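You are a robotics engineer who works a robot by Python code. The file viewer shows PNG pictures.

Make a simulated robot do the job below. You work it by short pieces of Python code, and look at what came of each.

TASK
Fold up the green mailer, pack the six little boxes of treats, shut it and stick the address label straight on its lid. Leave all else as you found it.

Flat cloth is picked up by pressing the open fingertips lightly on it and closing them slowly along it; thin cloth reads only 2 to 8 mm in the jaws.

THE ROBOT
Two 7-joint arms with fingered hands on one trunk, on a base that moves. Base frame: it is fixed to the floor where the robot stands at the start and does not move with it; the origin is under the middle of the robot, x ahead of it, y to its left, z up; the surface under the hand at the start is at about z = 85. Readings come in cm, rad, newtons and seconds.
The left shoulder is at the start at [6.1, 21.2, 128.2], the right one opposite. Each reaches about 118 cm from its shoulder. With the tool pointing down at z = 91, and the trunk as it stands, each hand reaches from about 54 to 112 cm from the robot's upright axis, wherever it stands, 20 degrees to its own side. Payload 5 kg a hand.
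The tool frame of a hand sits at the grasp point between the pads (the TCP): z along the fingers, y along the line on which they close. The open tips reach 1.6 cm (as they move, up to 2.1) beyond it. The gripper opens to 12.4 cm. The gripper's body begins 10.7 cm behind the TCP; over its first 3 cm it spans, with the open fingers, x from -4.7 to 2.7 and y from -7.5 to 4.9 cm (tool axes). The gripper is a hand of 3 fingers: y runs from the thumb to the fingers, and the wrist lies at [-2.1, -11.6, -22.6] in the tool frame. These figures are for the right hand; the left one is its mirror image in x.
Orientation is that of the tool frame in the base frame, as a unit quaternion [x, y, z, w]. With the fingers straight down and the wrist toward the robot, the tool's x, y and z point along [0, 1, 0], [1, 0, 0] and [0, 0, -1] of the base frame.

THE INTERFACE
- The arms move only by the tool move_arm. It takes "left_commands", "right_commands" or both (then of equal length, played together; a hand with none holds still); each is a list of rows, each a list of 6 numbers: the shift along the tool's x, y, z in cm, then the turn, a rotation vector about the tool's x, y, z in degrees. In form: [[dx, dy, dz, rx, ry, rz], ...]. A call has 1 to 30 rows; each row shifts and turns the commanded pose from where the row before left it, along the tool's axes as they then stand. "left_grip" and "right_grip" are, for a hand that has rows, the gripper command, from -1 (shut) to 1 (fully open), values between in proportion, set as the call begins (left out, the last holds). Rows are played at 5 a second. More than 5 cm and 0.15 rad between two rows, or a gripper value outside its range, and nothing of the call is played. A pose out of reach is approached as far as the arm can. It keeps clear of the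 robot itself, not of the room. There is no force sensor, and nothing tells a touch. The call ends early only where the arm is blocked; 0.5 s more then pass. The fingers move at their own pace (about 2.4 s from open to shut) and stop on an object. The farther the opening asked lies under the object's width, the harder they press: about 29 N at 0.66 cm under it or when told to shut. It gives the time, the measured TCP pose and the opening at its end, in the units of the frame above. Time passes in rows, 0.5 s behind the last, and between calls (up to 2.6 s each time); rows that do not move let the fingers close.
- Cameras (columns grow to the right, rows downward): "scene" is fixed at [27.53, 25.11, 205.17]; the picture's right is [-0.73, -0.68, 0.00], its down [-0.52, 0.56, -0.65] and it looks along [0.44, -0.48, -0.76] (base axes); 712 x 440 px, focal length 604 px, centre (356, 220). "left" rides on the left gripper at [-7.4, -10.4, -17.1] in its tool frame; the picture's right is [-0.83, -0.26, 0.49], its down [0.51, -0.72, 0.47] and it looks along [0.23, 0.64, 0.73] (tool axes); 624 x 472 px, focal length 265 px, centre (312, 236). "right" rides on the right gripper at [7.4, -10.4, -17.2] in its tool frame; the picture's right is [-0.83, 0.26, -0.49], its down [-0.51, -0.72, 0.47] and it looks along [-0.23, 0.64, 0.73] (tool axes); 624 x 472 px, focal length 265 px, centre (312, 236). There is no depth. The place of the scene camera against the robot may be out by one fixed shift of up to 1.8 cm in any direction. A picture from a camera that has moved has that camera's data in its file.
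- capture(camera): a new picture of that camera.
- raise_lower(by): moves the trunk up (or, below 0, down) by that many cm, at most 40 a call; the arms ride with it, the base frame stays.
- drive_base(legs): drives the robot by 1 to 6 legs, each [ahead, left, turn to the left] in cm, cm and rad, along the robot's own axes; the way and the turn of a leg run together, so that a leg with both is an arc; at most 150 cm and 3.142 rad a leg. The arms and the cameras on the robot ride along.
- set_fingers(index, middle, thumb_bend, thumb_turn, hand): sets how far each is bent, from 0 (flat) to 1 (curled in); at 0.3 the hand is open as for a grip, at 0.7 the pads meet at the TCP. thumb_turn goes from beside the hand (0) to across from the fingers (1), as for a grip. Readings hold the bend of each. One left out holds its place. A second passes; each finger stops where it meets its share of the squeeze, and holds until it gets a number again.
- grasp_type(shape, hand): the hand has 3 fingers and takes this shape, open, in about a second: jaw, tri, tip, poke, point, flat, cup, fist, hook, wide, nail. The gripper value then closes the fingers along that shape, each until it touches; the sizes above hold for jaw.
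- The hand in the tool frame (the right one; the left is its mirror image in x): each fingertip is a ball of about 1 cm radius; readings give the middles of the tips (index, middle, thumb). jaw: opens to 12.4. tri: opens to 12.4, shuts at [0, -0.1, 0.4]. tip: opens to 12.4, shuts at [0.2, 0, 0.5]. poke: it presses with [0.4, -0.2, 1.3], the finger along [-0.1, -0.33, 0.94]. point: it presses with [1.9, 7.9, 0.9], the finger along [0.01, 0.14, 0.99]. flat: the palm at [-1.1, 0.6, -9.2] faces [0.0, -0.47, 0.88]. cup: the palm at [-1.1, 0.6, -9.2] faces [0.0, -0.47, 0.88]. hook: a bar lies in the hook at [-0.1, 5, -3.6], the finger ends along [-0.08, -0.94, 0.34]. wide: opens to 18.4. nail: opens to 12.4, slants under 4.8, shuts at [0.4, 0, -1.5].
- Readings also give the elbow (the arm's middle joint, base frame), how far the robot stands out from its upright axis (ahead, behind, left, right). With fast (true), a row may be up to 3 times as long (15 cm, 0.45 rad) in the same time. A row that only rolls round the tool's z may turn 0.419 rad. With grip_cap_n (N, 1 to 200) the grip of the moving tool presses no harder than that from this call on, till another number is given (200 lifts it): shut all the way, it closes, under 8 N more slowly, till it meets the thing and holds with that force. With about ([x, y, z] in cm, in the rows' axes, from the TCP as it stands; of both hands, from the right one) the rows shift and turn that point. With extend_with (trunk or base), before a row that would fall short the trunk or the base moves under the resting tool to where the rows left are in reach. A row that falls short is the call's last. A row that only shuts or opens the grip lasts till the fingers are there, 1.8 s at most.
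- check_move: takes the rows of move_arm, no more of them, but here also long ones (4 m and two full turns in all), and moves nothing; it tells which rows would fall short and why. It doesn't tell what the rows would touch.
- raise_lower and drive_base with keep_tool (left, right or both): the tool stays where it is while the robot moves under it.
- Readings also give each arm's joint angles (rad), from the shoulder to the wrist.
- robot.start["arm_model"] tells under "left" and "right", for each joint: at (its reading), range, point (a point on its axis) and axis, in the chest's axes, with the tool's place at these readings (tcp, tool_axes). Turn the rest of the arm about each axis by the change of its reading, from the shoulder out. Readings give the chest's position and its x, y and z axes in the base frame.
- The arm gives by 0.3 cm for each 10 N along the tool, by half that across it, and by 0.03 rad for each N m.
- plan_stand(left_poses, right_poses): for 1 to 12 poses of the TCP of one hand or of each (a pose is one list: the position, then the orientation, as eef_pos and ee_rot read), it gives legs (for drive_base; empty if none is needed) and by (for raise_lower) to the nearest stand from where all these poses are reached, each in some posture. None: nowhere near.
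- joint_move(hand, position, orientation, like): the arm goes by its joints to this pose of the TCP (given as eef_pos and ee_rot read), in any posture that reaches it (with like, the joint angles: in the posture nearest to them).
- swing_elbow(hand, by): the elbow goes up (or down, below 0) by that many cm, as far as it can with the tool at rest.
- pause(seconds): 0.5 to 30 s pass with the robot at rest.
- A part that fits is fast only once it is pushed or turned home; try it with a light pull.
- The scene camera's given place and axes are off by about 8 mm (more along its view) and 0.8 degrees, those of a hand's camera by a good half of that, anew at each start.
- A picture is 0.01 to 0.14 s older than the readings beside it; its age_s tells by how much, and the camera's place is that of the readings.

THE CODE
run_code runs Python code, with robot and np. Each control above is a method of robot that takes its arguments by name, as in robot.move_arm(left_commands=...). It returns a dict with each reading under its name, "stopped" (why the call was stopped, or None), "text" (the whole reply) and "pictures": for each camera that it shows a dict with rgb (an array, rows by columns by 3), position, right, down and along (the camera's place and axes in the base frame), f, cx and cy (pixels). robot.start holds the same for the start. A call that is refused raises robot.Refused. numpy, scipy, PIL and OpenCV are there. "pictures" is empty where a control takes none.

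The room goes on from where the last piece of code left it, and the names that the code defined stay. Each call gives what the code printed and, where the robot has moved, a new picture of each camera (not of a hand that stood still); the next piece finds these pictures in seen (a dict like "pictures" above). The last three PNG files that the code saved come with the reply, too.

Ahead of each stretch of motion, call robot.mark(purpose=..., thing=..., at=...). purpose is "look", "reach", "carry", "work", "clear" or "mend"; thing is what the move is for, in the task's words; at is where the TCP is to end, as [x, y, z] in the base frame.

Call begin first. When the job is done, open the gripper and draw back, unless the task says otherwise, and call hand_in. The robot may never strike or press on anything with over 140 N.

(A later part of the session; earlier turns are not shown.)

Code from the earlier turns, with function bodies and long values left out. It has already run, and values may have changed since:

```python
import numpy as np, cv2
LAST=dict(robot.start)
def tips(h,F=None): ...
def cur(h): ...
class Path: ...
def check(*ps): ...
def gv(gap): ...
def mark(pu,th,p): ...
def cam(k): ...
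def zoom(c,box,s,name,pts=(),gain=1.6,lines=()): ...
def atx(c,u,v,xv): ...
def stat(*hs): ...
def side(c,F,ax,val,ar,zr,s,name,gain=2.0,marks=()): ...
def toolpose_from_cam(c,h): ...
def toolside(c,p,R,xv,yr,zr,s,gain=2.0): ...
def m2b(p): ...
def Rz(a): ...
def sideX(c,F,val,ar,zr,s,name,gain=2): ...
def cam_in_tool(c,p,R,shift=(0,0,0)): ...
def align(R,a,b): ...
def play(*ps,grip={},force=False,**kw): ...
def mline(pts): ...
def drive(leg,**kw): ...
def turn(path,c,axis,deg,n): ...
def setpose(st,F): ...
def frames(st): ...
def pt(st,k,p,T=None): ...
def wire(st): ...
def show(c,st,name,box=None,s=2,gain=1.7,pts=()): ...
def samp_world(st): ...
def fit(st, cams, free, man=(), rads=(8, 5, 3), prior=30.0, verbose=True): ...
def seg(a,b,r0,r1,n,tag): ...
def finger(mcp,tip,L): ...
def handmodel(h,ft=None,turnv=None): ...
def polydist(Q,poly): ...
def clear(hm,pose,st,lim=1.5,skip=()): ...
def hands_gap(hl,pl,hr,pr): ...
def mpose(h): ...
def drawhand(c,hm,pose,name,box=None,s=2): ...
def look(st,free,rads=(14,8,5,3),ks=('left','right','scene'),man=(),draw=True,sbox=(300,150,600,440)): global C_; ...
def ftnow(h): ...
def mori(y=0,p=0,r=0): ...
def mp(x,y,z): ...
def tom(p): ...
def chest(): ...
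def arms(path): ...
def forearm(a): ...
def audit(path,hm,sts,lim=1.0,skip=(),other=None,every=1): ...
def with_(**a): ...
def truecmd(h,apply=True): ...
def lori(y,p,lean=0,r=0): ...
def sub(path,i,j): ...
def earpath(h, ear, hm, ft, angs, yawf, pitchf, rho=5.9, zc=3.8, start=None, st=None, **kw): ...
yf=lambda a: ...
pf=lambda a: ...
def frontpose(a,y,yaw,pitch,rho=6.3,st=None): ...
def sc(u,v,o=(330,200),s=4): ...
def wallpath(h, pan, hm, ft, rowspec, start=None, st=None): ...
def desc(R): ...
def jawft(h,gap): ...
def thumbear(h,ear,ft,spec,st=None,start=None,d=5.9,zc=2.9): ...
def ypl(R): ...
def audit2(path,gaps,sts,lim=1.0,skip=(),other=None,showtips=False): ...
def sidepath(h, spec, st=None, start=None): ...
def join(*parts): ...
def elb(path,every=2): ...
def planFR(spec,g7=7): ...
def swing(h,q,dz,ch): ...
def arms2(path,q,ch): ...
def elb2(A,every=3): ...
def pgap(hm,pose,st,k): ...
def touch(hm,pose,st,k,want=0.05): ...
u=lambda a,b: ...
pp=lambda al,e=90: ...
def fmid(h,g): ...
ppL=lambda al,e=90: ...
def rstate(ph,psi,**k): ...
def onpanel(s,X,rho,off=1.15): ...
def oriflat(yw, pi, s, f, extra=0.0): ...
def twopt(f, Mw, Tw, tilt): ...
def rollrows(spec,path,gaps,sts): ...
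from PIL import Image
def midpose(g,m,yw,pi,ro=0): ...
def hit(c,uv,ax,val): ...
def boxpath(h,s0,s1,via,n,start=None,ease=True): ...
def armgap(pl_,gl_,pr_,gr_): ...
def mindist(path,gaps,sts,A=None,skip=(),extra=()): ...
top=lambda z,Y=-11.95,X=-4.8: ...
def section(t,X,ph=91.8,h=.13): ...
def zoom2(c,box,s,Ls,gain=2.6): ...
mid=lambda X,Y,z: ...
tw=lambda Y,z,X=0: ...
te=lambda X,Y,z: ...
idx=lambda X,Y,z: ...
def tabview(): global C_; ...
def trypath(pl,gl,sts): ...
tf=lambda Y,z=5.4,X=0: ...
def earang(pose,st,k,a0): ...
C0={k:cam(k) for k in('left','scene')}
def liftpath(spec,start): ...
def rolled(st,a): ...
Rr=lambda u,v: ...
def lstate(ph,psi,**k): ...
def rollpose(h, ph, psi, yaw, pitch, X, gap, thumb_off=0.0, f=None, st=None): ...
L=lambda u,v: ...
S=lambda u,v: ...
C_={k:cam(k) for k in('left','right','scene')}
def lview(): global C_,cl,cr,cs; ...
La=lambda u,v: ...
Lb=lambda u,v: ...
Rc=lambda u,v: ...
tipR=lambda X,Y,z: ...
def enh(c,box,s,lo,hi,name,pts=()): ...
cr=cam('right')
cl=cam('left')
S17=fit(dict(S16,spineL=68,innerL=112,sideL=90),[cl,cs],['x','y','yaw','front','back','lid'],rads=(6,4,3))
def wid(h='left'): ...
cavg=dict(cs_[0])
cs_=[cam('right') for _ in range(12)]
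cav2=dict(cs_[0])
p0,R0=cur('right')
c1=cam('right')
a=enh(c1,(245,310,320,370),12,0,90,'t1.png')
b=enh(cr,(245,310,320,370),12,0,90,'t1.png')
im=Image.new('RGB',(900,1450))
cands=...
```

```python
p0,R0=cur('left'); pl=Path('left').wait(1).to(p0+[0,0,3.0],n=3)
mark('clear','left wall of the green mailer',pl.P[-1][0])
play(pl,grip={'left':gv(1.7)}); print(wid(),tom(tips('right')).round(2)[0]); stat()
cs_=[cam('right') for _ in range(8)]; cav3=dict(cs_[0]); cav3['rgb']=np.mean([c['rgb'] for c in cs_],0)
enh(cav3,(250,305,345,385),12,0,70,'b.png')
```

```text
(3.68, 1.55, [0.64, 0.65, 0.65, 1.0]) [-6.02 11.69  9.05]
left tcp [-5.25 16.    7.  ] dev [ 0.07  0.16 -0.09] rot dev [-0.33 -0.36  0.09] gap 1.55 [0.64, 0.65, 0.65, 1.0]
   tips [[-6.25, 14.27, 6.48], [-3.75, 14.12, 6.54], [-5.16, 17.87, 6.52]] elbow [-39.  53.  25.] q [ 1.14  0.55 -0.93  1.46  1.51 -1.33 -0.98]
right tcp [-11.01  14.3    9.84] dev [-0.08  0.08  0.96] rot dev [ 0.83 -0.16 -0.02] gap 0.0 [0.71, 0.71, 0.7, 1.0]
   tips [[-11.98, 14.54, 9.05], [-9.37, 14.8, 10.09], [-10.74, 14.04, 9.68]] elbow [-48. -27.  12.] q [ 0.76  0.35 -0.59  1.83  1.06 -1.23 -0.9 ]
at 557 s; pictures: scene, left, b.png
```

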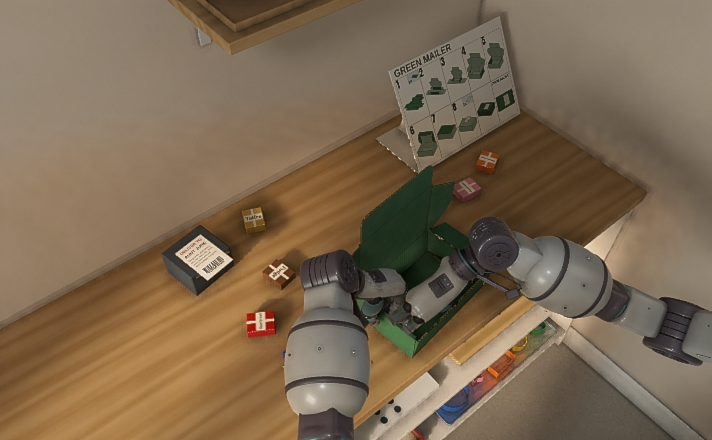

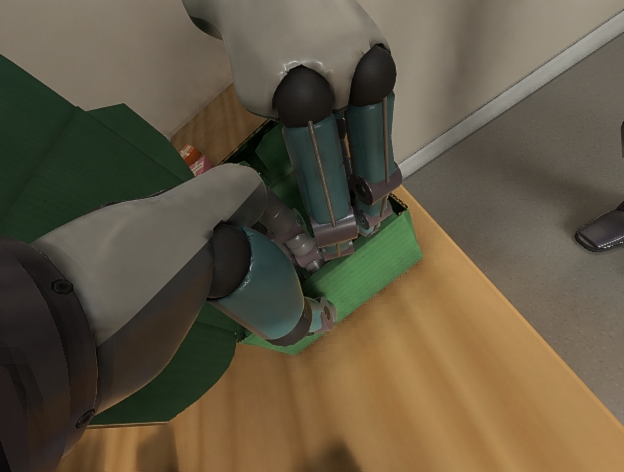

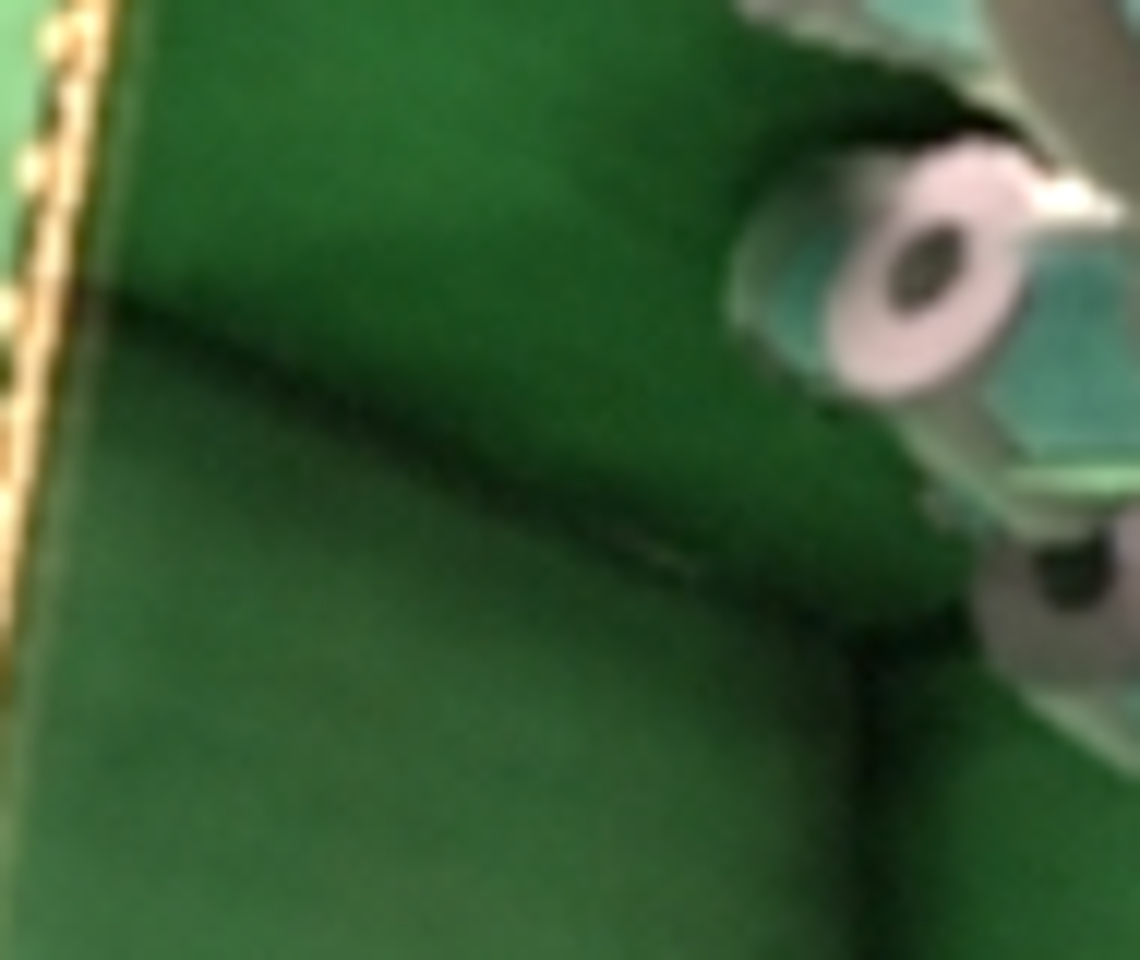

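```python
S19=look(dict(S17,yaw=8,x=S17['x']+0.8,y=S17['y']+0.4,spineL=85,innerL=95),['x','y','yaw','front','back','lid'],ks=('left','scene'),draw=False)
S_=dict(S19); Rm=Rz(S_['yaw']); print(tom(tips('left')).round(2),tom(tips('right')).round(2))
cl,cs,cr=C_['left'],C_['scene'],C_['right']
zoom(cl,(220,170,440,370),5,'a.png',(),1.7,()); zoom(cr,(200,200,400,430),5,'c.png',(),2.2,()); zoom(cr,(255,250,315,300),18,'b.png',(),2.4,())
```

```text
205 pts, med res 0.57; x -4.62(0.0), y 3.43(0.0), yaw 8.25(0.2), front 86.87(0.5), back 88.71(0.7), lid -0.29(1.0)
[[-0.06 10.97  6.48]
 [ 2.39 10.46  6.54]
 [ 1.53 14.38  6.52]] [[-5.7  12.05  9.05]
 [-3.07 11.94 10.09]
 [-4.53 11.38  9.68]]
at 557 s; pictures: a.png, c.png, b.png
```

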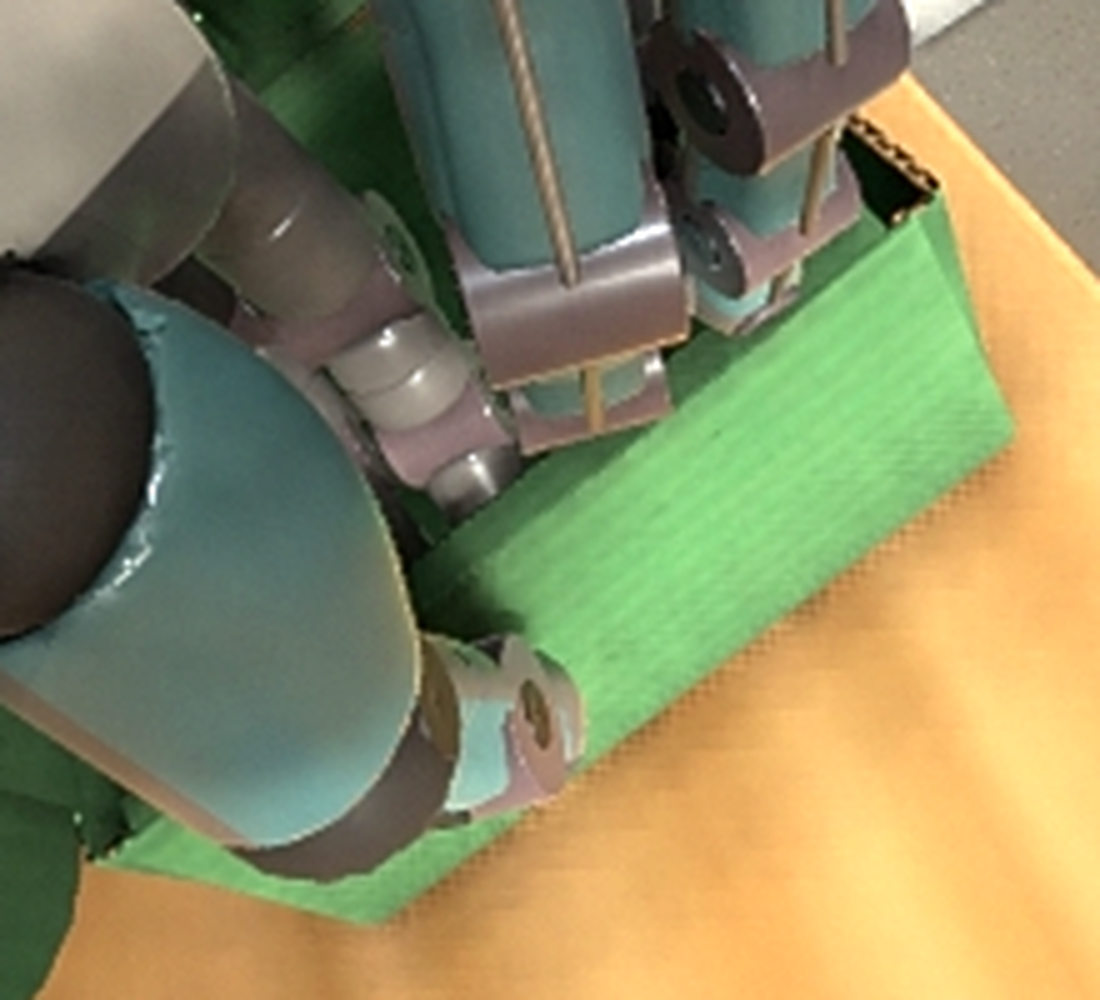

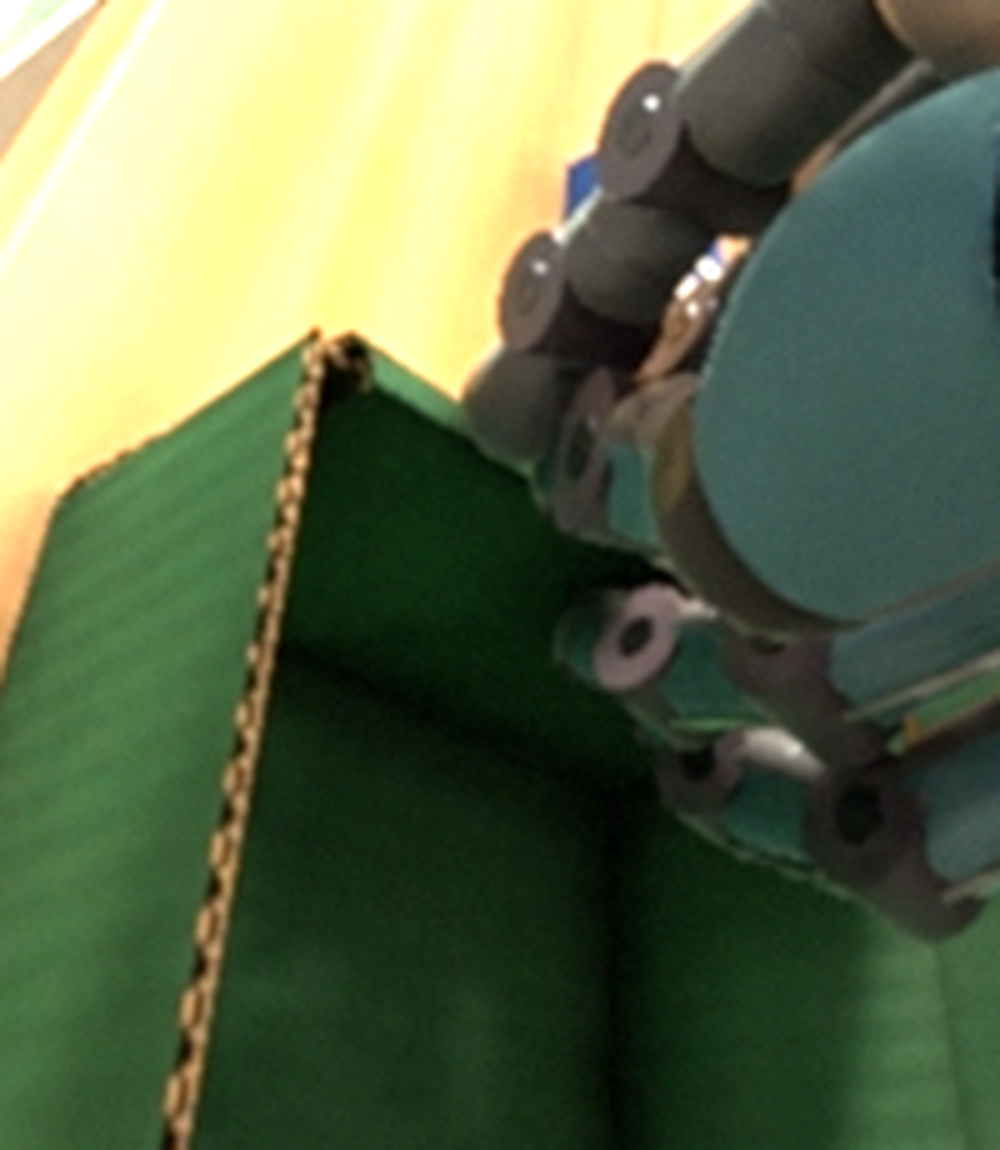

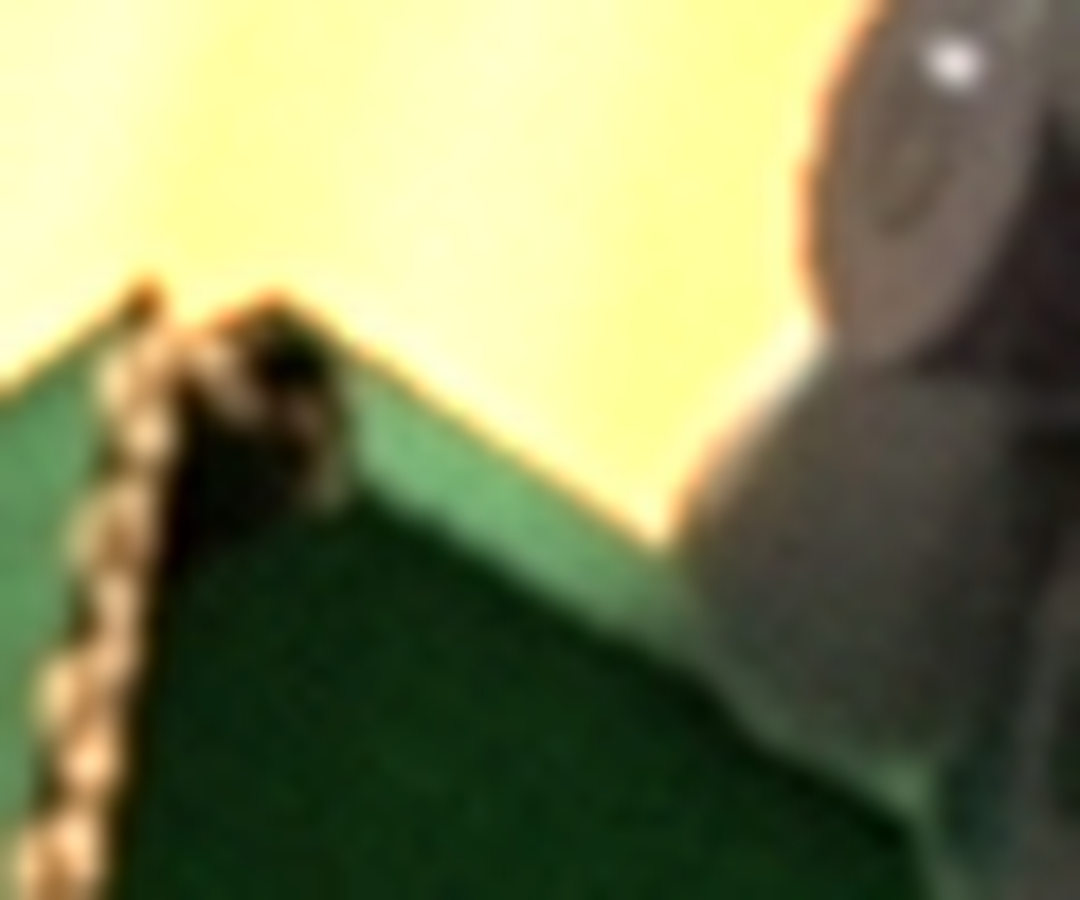

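```python
p0,R0=cur('right'); pr=Path('right').wait(3).to(p0+Rm@[0,-0.6,3.2],n=4)
pl=Path('left').wait(1)
mark('clear','top of the left wall of the green mailer',pr.P[-1][0])
play(pr,pl,grip={'left':gv(4.5)}); stat()
S20=look(dict(S19,spineL=90,innerL=90),['x','y','yaw','front','back','lid','sideR','innerR'],ks=('left','scene'),draw=False)
S_=dict(S20); Rm=Rz(S_['yaw']); cl,cs,cr=C_['left'],C_['scene'],C_['right']
zoom(cl,(220,100,460,380),4,'a.png',(),1.7,()); zoom(cr,(200,220,400,450),5,'c.png',(),2.2,()); show(cs,S20,'b.png',(330,150,550,390),5)
```

```text
left tcp [-5.37 15.84  7.01] dev [-0.05  0.01 -0.08] rot dev [-0.33 -0.25 -0.02] gap 4.27 [0.55, 0.56, 0.56, 1.0]
   tips [[-6.29, 12.6, 6.47], [-3.94, 12.55, 6.52], [-5.25, 19.16, 6.6]] elbow [-39.  53.  25.] q [ 1.14  0.55 -0.93  1.46  1.51 -1.33 -0.98]
right tcp [-10.81  13.52  11.96] dev [ 0.03 -0.1  -0.12] rot dev [ 0.12 -0.08 -0.  ] gap 0.0 [0.72, 0.7, 0.71, 1.0]
   tips [[-11.38, 13.69, 11.41], [-9.18, 14.2, 12.14], [-10.31, 13.45, 12.18]] elbow [-47. -27.  12.] q [ 0.79  0.36 -0.57  1.85  1.07 -1.28 -0.88]
193 pts, med res 0.42; x -4.68(0.0), y 3.32(0.0), yaw 7.71(0.1), front 87.22(0.4), back 91.53(0.8), lid -4.46(1.0), sideR 47.00(2.6), innerR 44.06(1.9)
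at 560 s; pictures: scene, right, left, a.png, c.png, b.png
```

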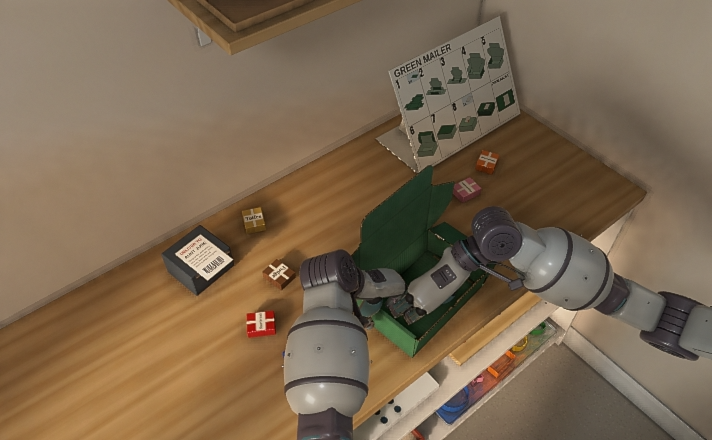

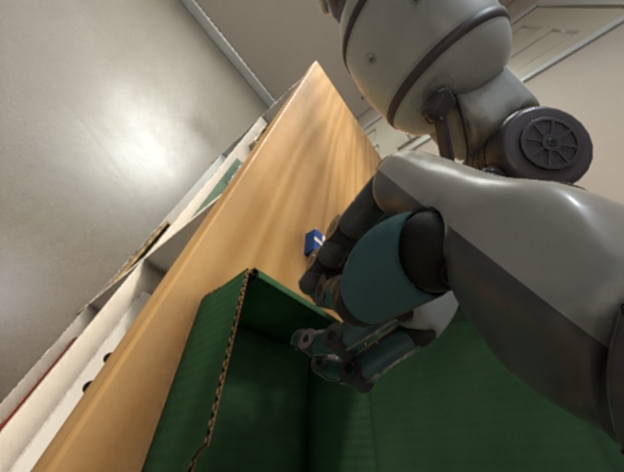

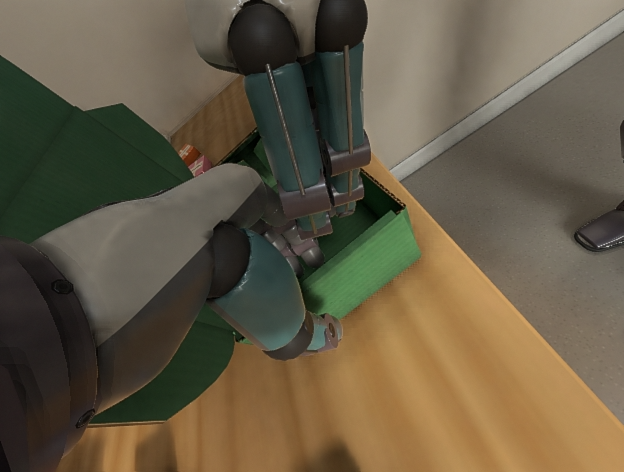

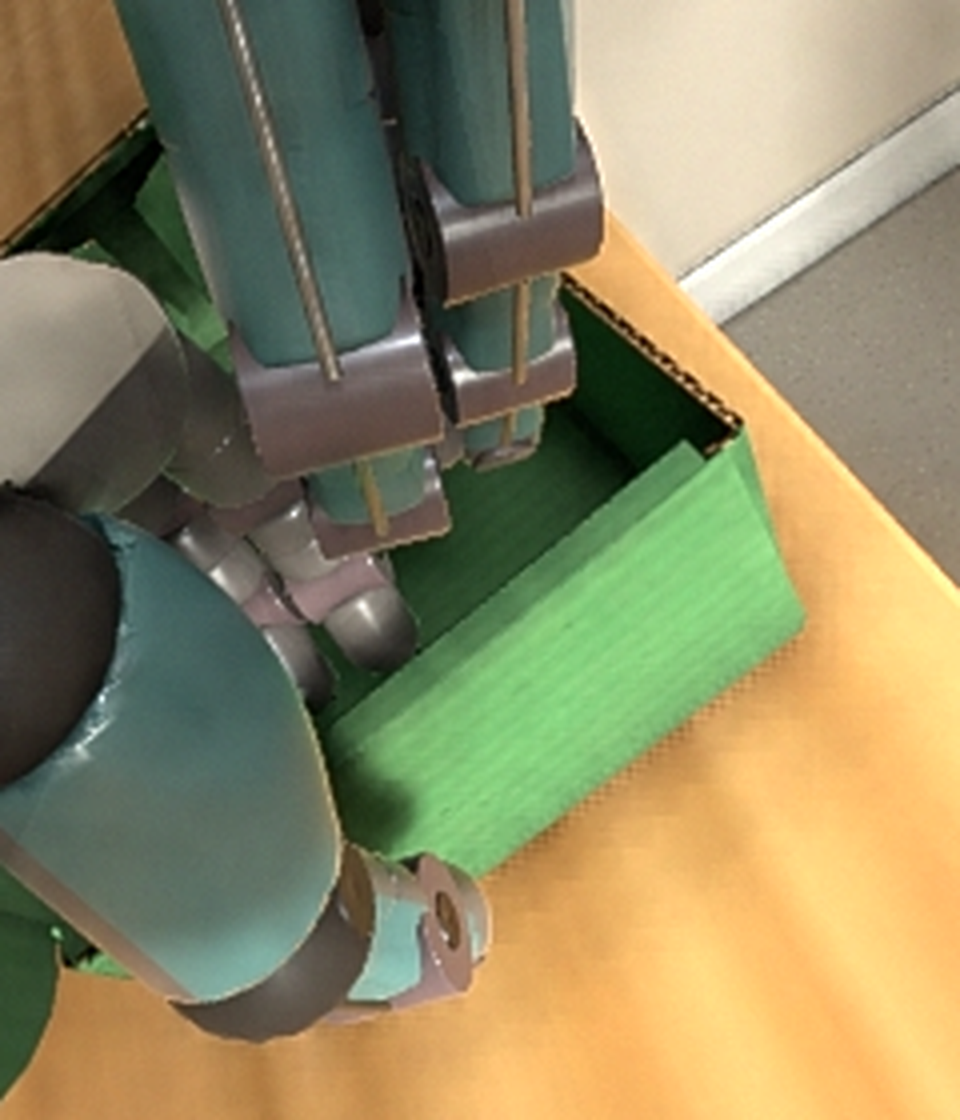

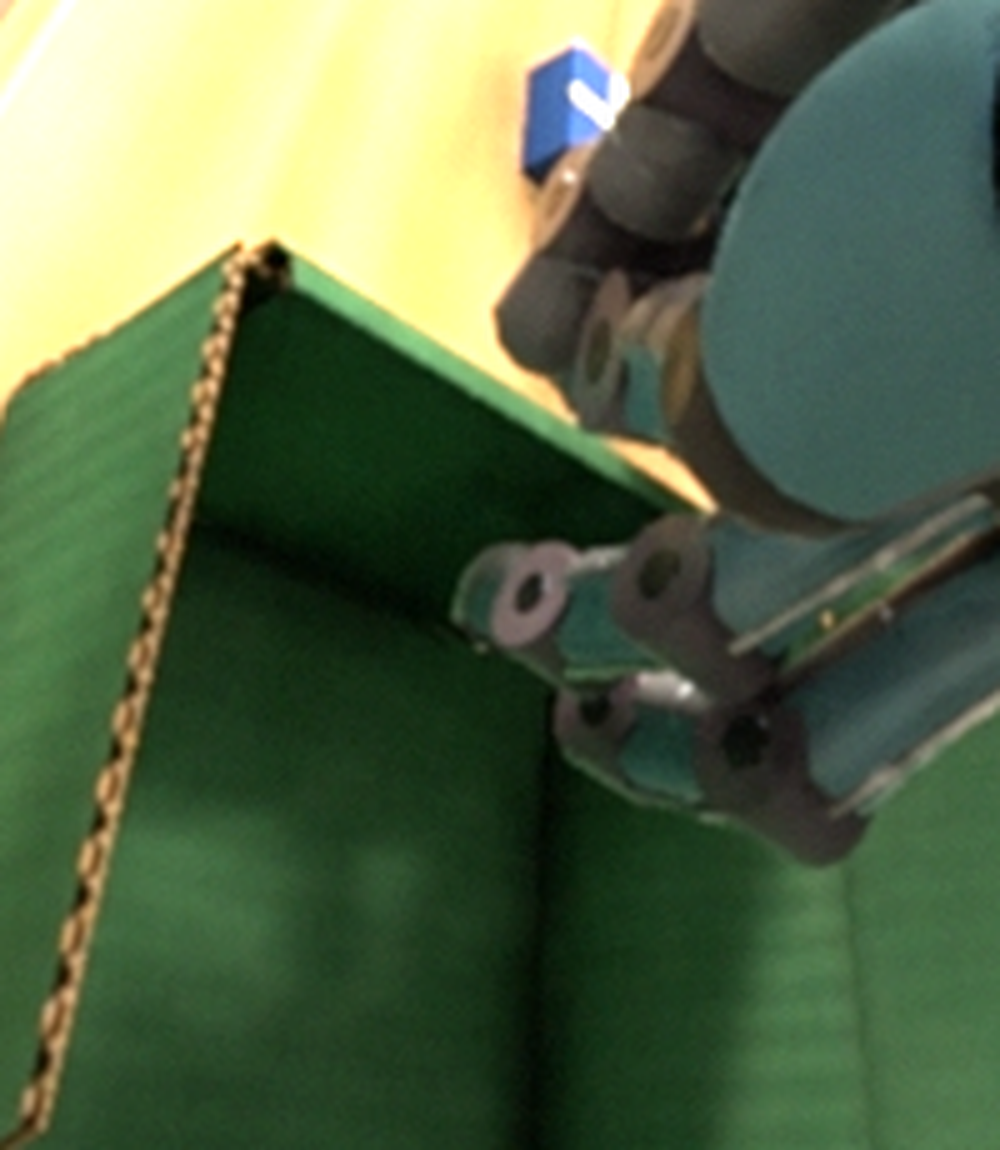

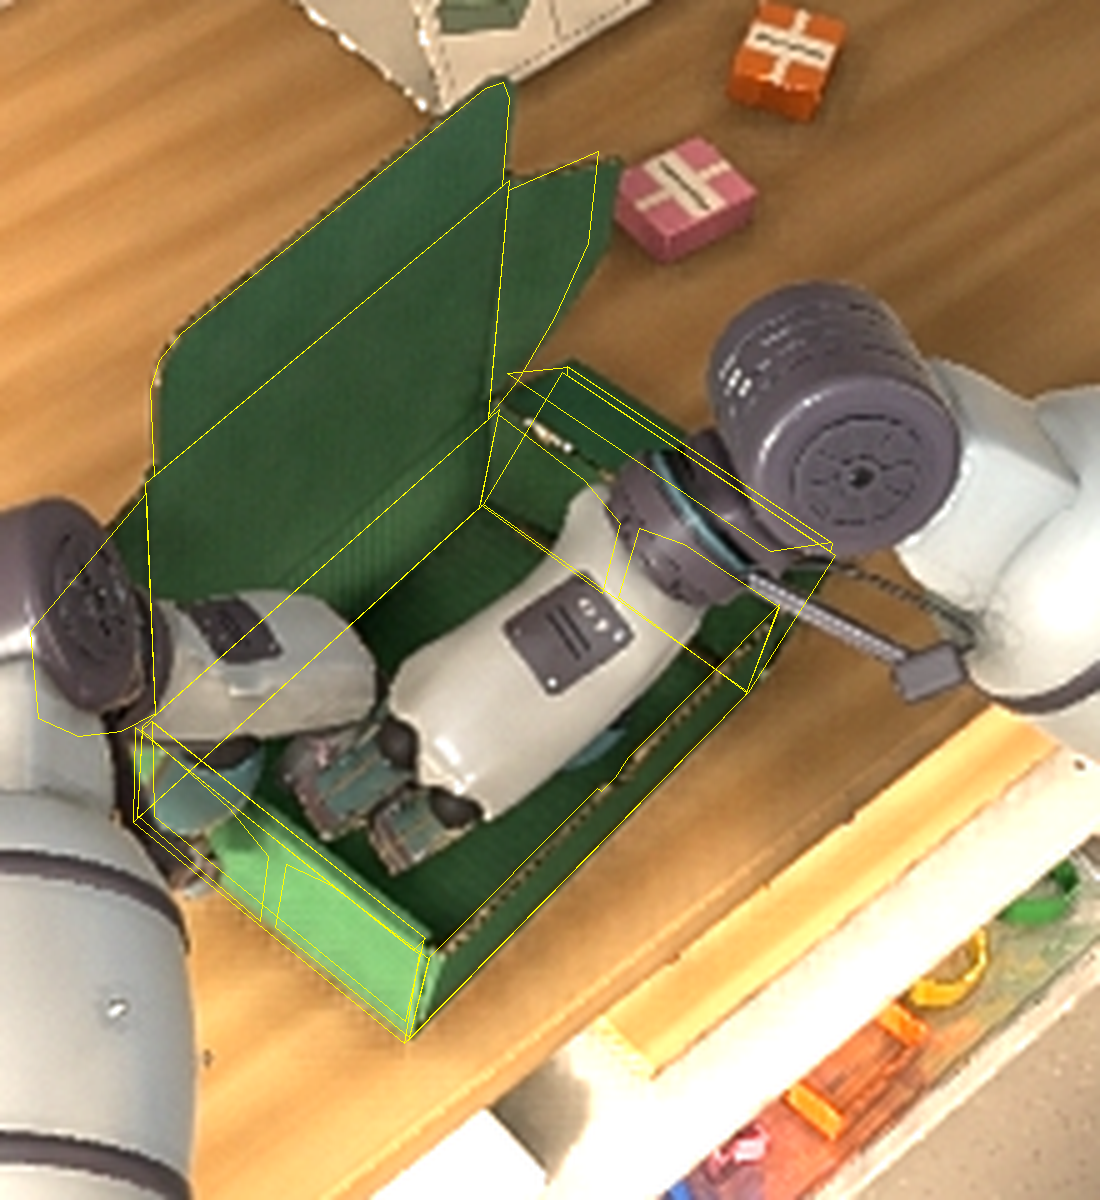

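```python
S=lambda u,v:np.array([330+u/5,150+v/5])
man=[(cs,'sideR',(8.15,-20.6),S(570,360)),(cs,'innerR',(5.5,-29.1),S(525,420)),(cs,'innerR',(3.0,-29.1),S(571,449)),(cs,'flapR',(28.9,-18.55),S(620,155))]
S21=fit(dict(S20,back=88,lid=-1,sideR=50,spineR=50,innerR=60,flapR=10),[cs],['sideR','innerR','flapR','lid'],man=man,rads=(0,3))
S_=dict(S21,earFR=86,earBR=86); Rm=Rz(S_['yaw'])
th0=S_['spineR']+S_['innerR']; ph0=S_['sideR']; print(ph0,th0)
fR=jawft('right',4.6); hR=handmodel('right',fR,1.0)
def thumbpose(ph,rad,off,pitch,X,yaw=90):
    s=dict(S_,sideR=ph); R=mori(yaw,pitch); return (pt(s,'sideR',(X,-(12.75+rad),-1.17-off))-R@fR[2],R),s
spec=[(ph0,7.4,0.9,42,0.2),(ph0+5,7.4,0,40,0.2),(ph0+14,7.4,0,35,0.3),(ph0+23,7.4,0,28,0.4),(80,7.4,0,21,0.5),(86,7.3,0,14,0.6)]
Pt=[thumbpose(*a) for a in spec]
pr=Path('right').to(mp(-3.5,-10,15.5),mori(90,26),via=[mp(-6,4,15)],n=8).to(Pt[0][0][0],Pt[0][0][1],via=[mp(-1,-19,14.5)],n=6)
gr=list(np.clip(np.arange(len(pr.P))*0.7,0,4.6)); sr=[S_]*len(pr.P)
for P,s in Pt[1:]: pr.P.append(P); gr.append(4.6); sr.append(s)
for ph,psi,yw,pi,X in [(88,106,91,7,0.7),(88.5,118,92,2,0.7),(88.5,128,93,0,0.7),(89,137,93,0,0.7),(89,145,93,0,0.7)]:
    P,s,rho=rollpose('right',ph,psi,yw,pi,X,4.6,0); pr.P.append(P); gr.append(4.6); sr.append(s)
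audit2(pr,gr,sr,1.2,showtips=True); print([round(abs(a[2][5]),2) for a in arms(pr)])
```

```text
109 pts, med res 0.42; sideR 42.80(3.0), innerR 58.15(3.0), flapR 12.06(3.6), lid 0.26(1.8)
42.79706964496545 108.14908788292826
0  el [-47. -27.  12.] m0.66      [[-5.2, 12.2, 11.6], [-2.9, 11.8, 12.3], [-4.7, 10.0, 11.5]]
1  el [-47. -29.  13.] m0.68      [[-5.5, 10.0, 12.6], [-3.2, 9.7, 13.2], [-5.1, 7.2, 12.3]]
2  el [-47. -30.  14.] m0.67      [[-5.7, 7.8, 13.5], [-3.3, 7.4, 14.0], [-5.2, 4.3, 12.9]]
3  el [-47. -31.  14.] m0.63      [[-5.7, 5.5, 14.2], [-3.3, 5.2, 14.6], [-5.2, 1.4, 13.3]]
4  el [-47. -32.  15.] m0.59      [[-5.6, 3.1, 14.8], [-3.2, 2.9, 15.2], [-5.0, -1.6, 13.5]]
5  el [-46. -33.  16.] m0.54      [[-5.3, 0.7, 15.4], [-2.9, 0.6, 15.6], [-4.8, -4.5, 13.7]]
6  el [-46. -34.  17.] m0.48      [[-5.1, -1.6, 15.9], [-2.6, -1.7, 16.0], [-4.4, -7.5, 13.7]]
7  el [-45. -34.  18.] m0.42      [[-4.7, -4.2, 16.3], [-2.3, -4.2, 16.3], [-4.0, -10.3, 13.7]]
8  el [-44. -34.  19.] m0.36      [[-4.3, -6.9, 16.5], [-1.9, -6.8, 16.5], [-3.5, -12.9, 13.7]]
9  el [-44. -34.  19.] m0.33      [[-3.7, -9.2, 16.3], [-1.2, -9.1, 16.2], [-2.9, -15.1, 13.2]]
10  el [-43. -34.  19.] m0.31      [[-3.0, -11.4, 15.6], [-0.5, -11.3, 15.5], [-2.1, -17.1, 12.2]]
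11  el [-43. -34.  20.] m0.28      [[-2.2, -13.2, 14.3], [0.2, -13.2, 14.3], [-1.4, -18.8, 10.7]]
12  el [-42. -33.  20.] m0.25      [[-1.6, -14.4, 12.4], [0.9, -14.3, 12.4], [-0.7, -19.8, 8.5]]
13  el [-41. -32.  20.] m0.24     innerR/thumbT 0.4 spineR/thumbT 0.4 sideR/thumbT 0.5 innerR/indexT 0.6 innerR/middleT 0.6 [[-1.0, -14.8, 10.2], [1.4, -14.7, 10.2], [-0.2, -20.0, 6.1]]
14  el [-40. -31.  20.] m0.22     innerR/indexT -0.7 innerR/middleT -0.7 innerR/index3 -0.5 innerR/middle3 -0.5 innerR/index2 0.5 innerR/middle2 0.5 earBR/middleT 0.8 sideR/thumbT 0.9 [[-0.6, -14.6, 8.0], [1.8, -14.5, 7.9], [0.2, -19.6, 3.6]]
15  el [-41. -31.  20.] m0.25     innerR/indexT -0.8 innerR/middleT -0.8 sideR/thumbT 0.0 spineR/thumbT 0.1 innerR/index3 0.2 innerR/middle3 0.2 sideR/thumb3 0.7 spineR/thumb3 0.7 [[-0.6, -13.5, 9.0], [1.8, -13.4, 9.0], [0.2, -18.6, 4.8]]
16  el [-41. -32.  19.] m0.29     innerR/indexT -0.4 innerR/middleT -0.4 sideR/thumbT 0.0 spineR/thumbT 0.1 innerR/index3 0.7 innerR/middle3 0.7 innerR/thumbT 0.8 sideR/thumb3 0.8 [[-0.5, -12.3, 9.4], [1.9, -12.3, 9.3], [0.3, -17.8, 5.7]]
17  el [-42. -32.  20.] m0.33     innerR/middleT -0.2 innerR/indexT -0.1 sideR/thumbT 0.0 spineR/thumbT 0.1 innerR/thumbT 0.8 sideR/thumb3 0.8 spineR/thumb3 0.8 innerR/index3 0.9 [[-0.4, -11.0, 9.4], [2.0, -10.9, 9.4], [0.4, -16.9, 6.4]]
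18  el [-41. -33.  20.] m0.37     sideR/thumbT 0.0 spineR/thumbT 0.1 innerR/indexT 0.6 innerR/middleT 0.6 innerR/thumbT 0.8 sideR/thumb3 0.9 spineR/thumb3 0.9 earBR/thumbT 1.2 [[-0.3, -9.0, 9.5], [2.1, -8.9, 9.4], [0.5, -15.2, 7.2]]
19  el [-41. -33.  20.] m0.38     sideR/thumbT 0.0 spineR/thumbT 0.2 innerR/indexT 0.4 innerR/middleT 0.4 earBR/thumbT 0.5 innerR/thumbT 0.9 sideR/thumb3 0.9 spineR/thumb3 0.9 [[-0.2, -8.0, 8.8], [2.2, -7.9, 8.8], [0.6, -14.4, 7.3]]
20  el [-41. -33.  21.] m0.38     innerR/indexT 0.0 innerR/middleT 0.0 sideR/thumbT 0.0 spineR/thumbT 0.1 earBR/thumbT 0.7 innerR/thumbT 0.8 sideR/thumb3 0.8 spineR/thumb3 0.8 [[-0.5, -7.6, 8.2], [1.9, -7.5, 8.2], [0.4, -14.2, 7.5]]
21  el [-40. -33.  22.] m0.37     innerR/indexT 0.0 sideR/thumbT 0.0 innerR/middleT 0.1 earBR/thumbT 0.3 spineR/thumbT 0.4 sideR/thumb3 0.5 spineR/thumb3 0.5 earFR/thumbT 0.8 [[-0.5, -7.5, 7.1], [1.9, -7.4, 7.0], [0.5, -14.1, 6.9]]
22  el [-40. -32.  22.] m0.37     innerR/indexT 0.0 sideR/thumbT 0.0 innerR/middleT 0.1 earBR/thumbT 0.2 sideR/thumb3 0.4 spineR/thumb3 0.4 earFR/thumbT 0.8 earBR/thumb3 0.9 [[-0.5, -7.5, 6.0], [1.9, -7.4, 5.9], [0.7, -14.1, 6.1]]
23  el [-40. -32.  21.] m0.38     innerR/indexT 0.0 sideR/thumbT 0.0 earBR/thumbT 0.1 innerR/middleT 0.1 sideR/thumb3 0.4 earBR/thumb3 0.5 earFR/thumbT 0.7 sideR/thumb2 0.8 [[-0.5, -7.4, 4.8], [1.9, -7.3, 4.7], [0.7, -14.0, 4.9]]
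24  el [-40. -32.  21.] m0.40     innerR/indexT 0.0 sideR/thumbT 0.0 earBR/thumbT 0.1 innerR/middleT 0.2 sideR/thumb3 0.4 earBR/thumb3 0.5 earFR/thumbT 0.6 flapR/flange 0.8 [[-0.5, -7.4, 3.3], [1.9, -7.3, 3.3], [0.7, -14.0, 3.5]]
[np.float64(1.28), np.float64(1.31), np.float64(1.34), np.float64(1.38), np.float64(1.42), np.float64(1.47), np.float64(1.53), np.float64(1.58), np.float64(1.65), np.float64(1.67), np.float64(1.7), np.float64(1.73), np.float64(1.75), np.float64(1.77), np.float64(1.79), np.float64(1.76), np.float64(1.72), np.float64(1.68), np.float64(1.64), np.float64(1.62), np.float64(1.63), np.float64(1.63), np.float64(1.64), np.float64(1.62), np.float64(1.61)]
at 560 s; pictures: none, as the robot has not moved
```

```python
import inspect
st=look(S_,['x','y','yaw','sideR','innerR','front','lid','flapR'])
print({k:round(float(v),1) for k,v in st.items()})
audit2(pr,gr,sr,showtips=True)
print([np.round(tom(p[0]),1) for p in pr.P])
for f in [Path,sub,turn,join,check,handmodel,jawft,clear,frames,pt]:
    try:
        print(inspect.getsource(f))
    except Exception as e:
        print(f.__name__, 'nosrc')
```

```text
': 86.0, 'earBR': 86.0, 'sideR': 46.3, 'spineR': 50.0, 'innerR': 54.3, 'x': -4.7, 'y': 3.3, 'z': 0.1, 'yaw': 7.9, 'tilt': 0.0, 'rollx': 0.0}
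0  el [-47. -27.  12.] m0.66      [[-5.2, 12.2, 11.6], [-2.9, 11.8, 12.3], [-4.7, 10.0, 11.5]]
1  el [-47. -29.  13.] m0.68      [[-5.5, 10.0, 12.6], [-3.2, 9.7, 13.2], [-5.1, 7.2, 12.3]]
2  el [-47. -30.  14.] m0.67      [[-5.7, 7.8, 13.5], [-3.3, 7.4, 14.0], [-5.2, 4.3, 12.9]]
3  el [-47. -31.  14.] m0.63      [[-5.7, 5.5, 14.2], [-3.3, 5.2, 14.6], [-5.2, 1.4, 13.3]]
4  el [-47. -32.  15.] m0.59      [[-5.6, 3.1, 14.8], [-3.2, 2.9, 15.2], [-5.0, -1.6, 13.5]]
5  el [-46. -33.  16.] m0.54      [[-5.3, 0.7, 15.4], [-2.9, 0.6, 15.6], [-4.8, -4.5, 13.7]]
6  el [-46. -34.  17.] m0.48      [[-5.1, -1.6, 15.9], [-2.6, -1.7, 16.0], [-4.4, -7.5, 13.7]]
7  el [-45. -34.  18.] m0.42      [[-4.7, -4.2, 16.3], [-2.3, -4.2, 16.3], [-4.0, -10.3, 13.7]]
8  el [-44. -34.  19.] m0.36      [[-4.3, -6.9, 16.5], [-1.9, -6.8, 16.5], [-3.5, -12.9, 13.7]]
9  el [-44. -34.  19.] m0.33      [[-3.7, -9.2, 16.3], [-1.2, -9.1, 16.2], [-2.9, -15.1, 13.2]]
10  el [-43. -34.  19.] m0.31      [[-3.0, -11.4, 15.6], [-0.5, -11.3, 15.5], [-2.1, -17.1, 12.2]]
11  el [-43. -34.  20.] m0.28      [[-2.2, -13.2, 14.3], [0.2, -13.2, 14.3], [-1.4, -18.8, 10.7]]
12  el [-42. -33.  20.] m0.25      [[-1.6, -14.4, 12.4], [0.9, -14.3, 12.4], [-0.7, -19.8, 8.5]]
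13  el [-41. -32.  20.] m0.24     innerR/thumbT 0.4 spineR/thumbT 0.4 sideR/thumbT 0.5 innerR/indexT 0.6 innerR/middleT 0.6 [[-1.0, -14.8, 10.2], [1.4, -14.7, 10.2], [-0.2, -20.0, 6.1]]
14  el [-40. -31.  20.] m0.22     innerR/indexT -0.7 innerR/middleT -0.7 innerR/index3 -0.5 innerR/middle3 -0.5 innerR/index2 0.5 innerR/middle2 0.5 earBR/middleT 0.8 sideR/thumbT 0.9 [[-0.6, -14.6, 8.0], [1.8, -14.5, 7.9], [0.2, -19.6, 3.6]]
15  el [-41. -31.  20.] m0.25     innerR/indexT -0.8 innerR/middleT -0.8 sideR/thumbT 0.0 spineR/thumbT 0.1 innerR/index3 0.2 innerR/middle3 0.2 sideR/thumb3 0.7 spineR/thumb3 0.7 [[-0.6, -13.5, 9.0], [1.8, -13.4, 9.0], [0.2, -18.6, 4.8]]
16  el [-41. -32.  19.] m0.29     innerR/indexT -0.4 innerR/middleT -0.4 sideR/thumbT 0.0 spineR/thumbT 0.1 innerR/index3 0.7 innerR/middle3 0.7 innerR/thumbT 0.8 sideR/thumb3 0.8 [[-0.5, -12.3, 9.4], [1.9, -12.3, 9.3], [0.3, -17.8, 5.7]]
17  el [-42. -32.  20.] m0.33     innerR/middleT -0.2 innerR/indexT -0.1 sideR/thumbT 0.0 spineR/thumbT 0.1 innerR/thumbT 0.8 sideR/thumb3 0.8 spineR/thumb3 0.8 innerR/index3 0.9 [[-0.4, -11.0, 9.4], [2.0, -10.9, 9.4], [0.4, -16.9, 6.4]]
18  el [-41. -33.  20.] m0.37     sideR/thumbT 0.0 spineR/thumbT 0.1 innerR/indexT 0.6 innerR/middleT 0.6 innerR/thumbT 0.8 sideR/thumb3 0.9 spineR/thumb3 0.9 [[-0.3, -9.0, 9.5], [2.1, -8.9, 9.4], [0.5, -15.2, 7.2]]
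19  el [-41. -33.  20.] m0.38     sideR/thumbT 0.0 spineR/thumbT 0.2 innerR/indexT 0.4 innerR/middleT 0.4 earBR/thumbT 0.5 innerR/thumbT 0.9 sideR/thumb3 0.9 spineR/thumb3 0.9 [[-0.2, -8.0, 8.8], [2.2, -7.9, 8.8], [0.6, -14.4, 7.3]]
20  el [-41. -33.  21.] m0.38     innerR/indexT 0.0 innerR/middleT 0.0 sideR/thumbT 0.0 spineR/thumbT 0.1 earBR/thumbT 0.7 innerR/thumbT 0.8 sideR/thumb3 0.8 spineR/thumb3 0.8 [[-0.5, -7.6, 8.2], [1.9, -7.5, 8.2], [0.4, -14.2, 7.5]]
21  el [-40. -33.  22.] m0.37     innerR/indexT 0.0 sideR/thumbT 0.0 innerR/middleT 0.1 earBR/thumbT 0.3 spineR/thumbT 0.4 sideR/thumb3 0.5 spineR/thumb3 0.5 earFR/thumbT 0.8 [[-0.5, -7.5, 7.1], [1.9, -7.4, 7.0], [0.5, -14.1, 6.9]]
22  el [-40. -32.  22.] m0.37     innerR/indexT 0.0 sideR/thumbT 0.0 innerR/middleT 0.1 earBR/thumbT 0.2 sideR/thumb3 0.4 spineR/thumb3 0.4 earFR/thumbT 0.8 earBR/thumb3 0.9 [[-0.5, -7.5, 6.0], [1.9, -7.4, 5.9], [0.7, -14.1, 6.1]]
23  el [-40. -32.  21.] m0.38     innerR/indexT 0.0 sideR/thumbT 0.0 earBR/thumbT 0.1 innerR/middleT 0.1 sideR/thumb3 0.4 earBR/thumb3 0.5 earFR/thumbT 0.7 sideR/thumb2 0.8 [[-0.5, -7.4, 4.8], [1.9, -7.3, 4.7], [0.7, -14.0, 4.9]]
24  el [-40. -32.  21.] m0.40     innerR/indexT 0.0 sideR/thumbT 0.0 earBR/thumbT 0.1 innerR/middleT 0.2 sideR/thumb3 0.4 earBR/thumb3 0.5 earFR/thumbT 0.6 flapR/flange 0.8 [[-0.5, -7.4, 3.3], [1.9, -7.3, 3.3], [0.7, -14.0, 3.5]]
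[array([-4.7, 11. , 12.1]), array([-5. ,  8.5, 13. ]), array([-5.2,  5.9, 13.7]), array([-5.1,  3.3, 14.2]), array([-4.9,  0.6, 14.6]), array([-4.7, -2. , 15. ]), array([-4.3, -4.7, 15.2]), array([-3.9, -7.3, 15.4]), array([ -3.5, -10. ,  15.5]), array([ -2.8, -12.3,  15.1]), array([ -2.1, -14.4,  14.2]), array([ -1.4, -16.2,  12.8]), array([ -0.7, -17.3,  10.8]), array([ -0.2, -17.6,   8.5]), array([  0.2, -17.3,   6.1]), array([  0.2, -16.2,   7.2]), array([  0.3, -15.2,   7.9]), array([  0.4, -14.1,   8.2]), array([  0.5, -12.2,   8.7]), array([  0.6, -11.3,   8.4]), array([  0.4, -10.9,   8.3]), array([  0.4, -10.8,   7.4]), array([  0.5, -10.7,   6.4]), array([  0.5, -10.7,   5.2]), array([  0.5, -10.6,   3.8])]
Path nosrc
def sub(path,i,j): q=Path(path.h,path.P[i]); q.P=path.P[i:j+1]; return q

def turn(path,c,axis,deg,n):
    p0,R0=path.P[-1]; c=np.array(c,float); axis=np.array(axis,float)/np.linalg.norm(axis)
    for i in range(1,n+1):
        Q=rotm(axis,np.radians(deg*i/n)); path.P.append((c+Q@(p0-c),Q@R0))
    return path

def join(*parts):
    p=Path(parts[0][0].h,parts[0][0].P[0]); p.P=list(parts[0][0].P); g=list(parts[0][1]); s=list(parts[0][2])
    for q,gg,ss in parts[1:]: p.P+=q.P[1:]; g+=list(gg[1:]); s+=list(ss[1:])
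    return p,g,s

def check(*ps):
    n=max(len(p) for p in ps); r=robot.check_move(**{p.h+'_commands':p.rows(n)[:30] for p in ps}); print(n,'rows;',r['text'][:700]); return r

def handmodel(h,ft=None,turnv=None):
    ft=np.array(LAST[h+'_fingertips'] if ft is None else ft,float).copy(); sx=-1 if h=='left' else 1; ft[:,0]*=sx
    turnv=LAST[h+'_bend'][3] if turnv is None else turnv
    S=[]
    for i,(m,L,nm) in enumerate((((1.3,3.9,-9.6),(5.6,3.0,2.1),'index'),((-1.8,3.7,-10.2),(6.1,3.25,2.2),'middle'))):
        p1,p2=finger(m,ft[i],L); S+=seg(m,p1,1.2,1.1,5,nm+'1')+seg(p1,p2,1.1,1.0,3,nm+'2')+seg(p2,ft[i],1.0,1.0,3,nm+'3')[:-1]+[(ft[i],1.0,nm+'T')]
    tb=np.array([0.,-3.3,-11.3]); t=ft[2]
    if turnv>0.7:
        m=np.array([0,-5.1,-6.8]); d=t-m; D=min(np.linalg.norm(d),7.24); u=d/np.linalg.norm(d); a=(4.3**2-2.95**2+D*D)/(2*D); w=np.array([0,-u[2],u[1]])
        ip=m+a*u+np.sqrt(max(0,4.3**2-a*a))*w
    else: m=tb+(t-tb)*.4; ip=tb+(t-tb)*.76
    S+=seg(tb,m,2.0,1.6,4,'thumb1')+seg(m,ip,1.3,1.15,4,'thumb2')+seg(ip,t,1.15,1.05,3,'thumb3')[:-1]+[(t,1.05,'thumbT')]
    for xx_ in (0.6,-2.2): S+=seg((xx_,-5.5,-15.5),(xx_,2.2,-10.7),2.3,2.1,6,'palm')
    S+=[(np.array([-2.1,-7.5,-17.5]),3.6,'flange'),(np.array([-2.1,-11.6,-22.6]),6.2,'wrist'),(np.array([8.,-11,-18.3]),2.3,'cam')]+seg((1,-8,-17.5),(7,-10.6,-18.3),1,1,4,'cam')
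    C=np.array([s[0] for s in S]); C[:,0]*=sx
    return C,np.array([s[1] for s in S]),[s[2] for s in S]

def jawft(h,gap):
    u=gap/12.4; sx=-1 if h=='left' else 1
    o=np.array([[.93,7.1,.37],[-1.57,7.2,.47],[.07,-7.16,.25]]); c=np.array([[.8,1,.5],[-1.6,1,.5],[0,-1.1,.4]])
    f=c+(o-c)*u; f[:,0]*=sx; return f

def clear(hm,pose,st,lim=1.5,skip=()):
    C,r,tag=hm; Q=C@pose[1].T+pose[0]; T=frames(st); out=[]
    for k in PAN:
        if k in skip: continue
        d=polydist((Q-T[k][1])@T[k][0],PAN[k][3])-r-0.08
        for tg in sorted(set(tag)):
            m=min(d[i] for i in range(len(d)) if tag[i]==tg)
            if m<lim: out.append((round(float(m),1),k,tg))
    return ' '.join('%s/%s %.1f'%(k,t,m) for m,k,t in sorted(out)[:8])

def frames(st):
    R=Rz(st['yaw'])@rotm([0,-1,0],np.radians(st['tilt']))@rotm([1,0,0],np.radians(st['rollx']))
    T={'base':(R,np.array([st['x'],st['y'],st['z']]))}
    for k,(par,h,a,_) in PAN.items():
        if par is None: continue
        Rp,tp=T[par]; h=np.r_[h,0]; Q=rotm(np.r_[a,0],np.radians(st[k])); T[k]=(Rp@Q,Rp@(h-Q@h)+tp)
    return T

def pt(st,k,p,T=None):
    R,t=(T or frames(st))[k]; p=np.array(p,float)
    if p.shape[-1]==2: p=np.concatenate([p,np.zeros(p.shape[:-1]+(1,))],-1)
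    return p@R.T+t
at 560 s; pictures: a.png, b.png, c.png
```

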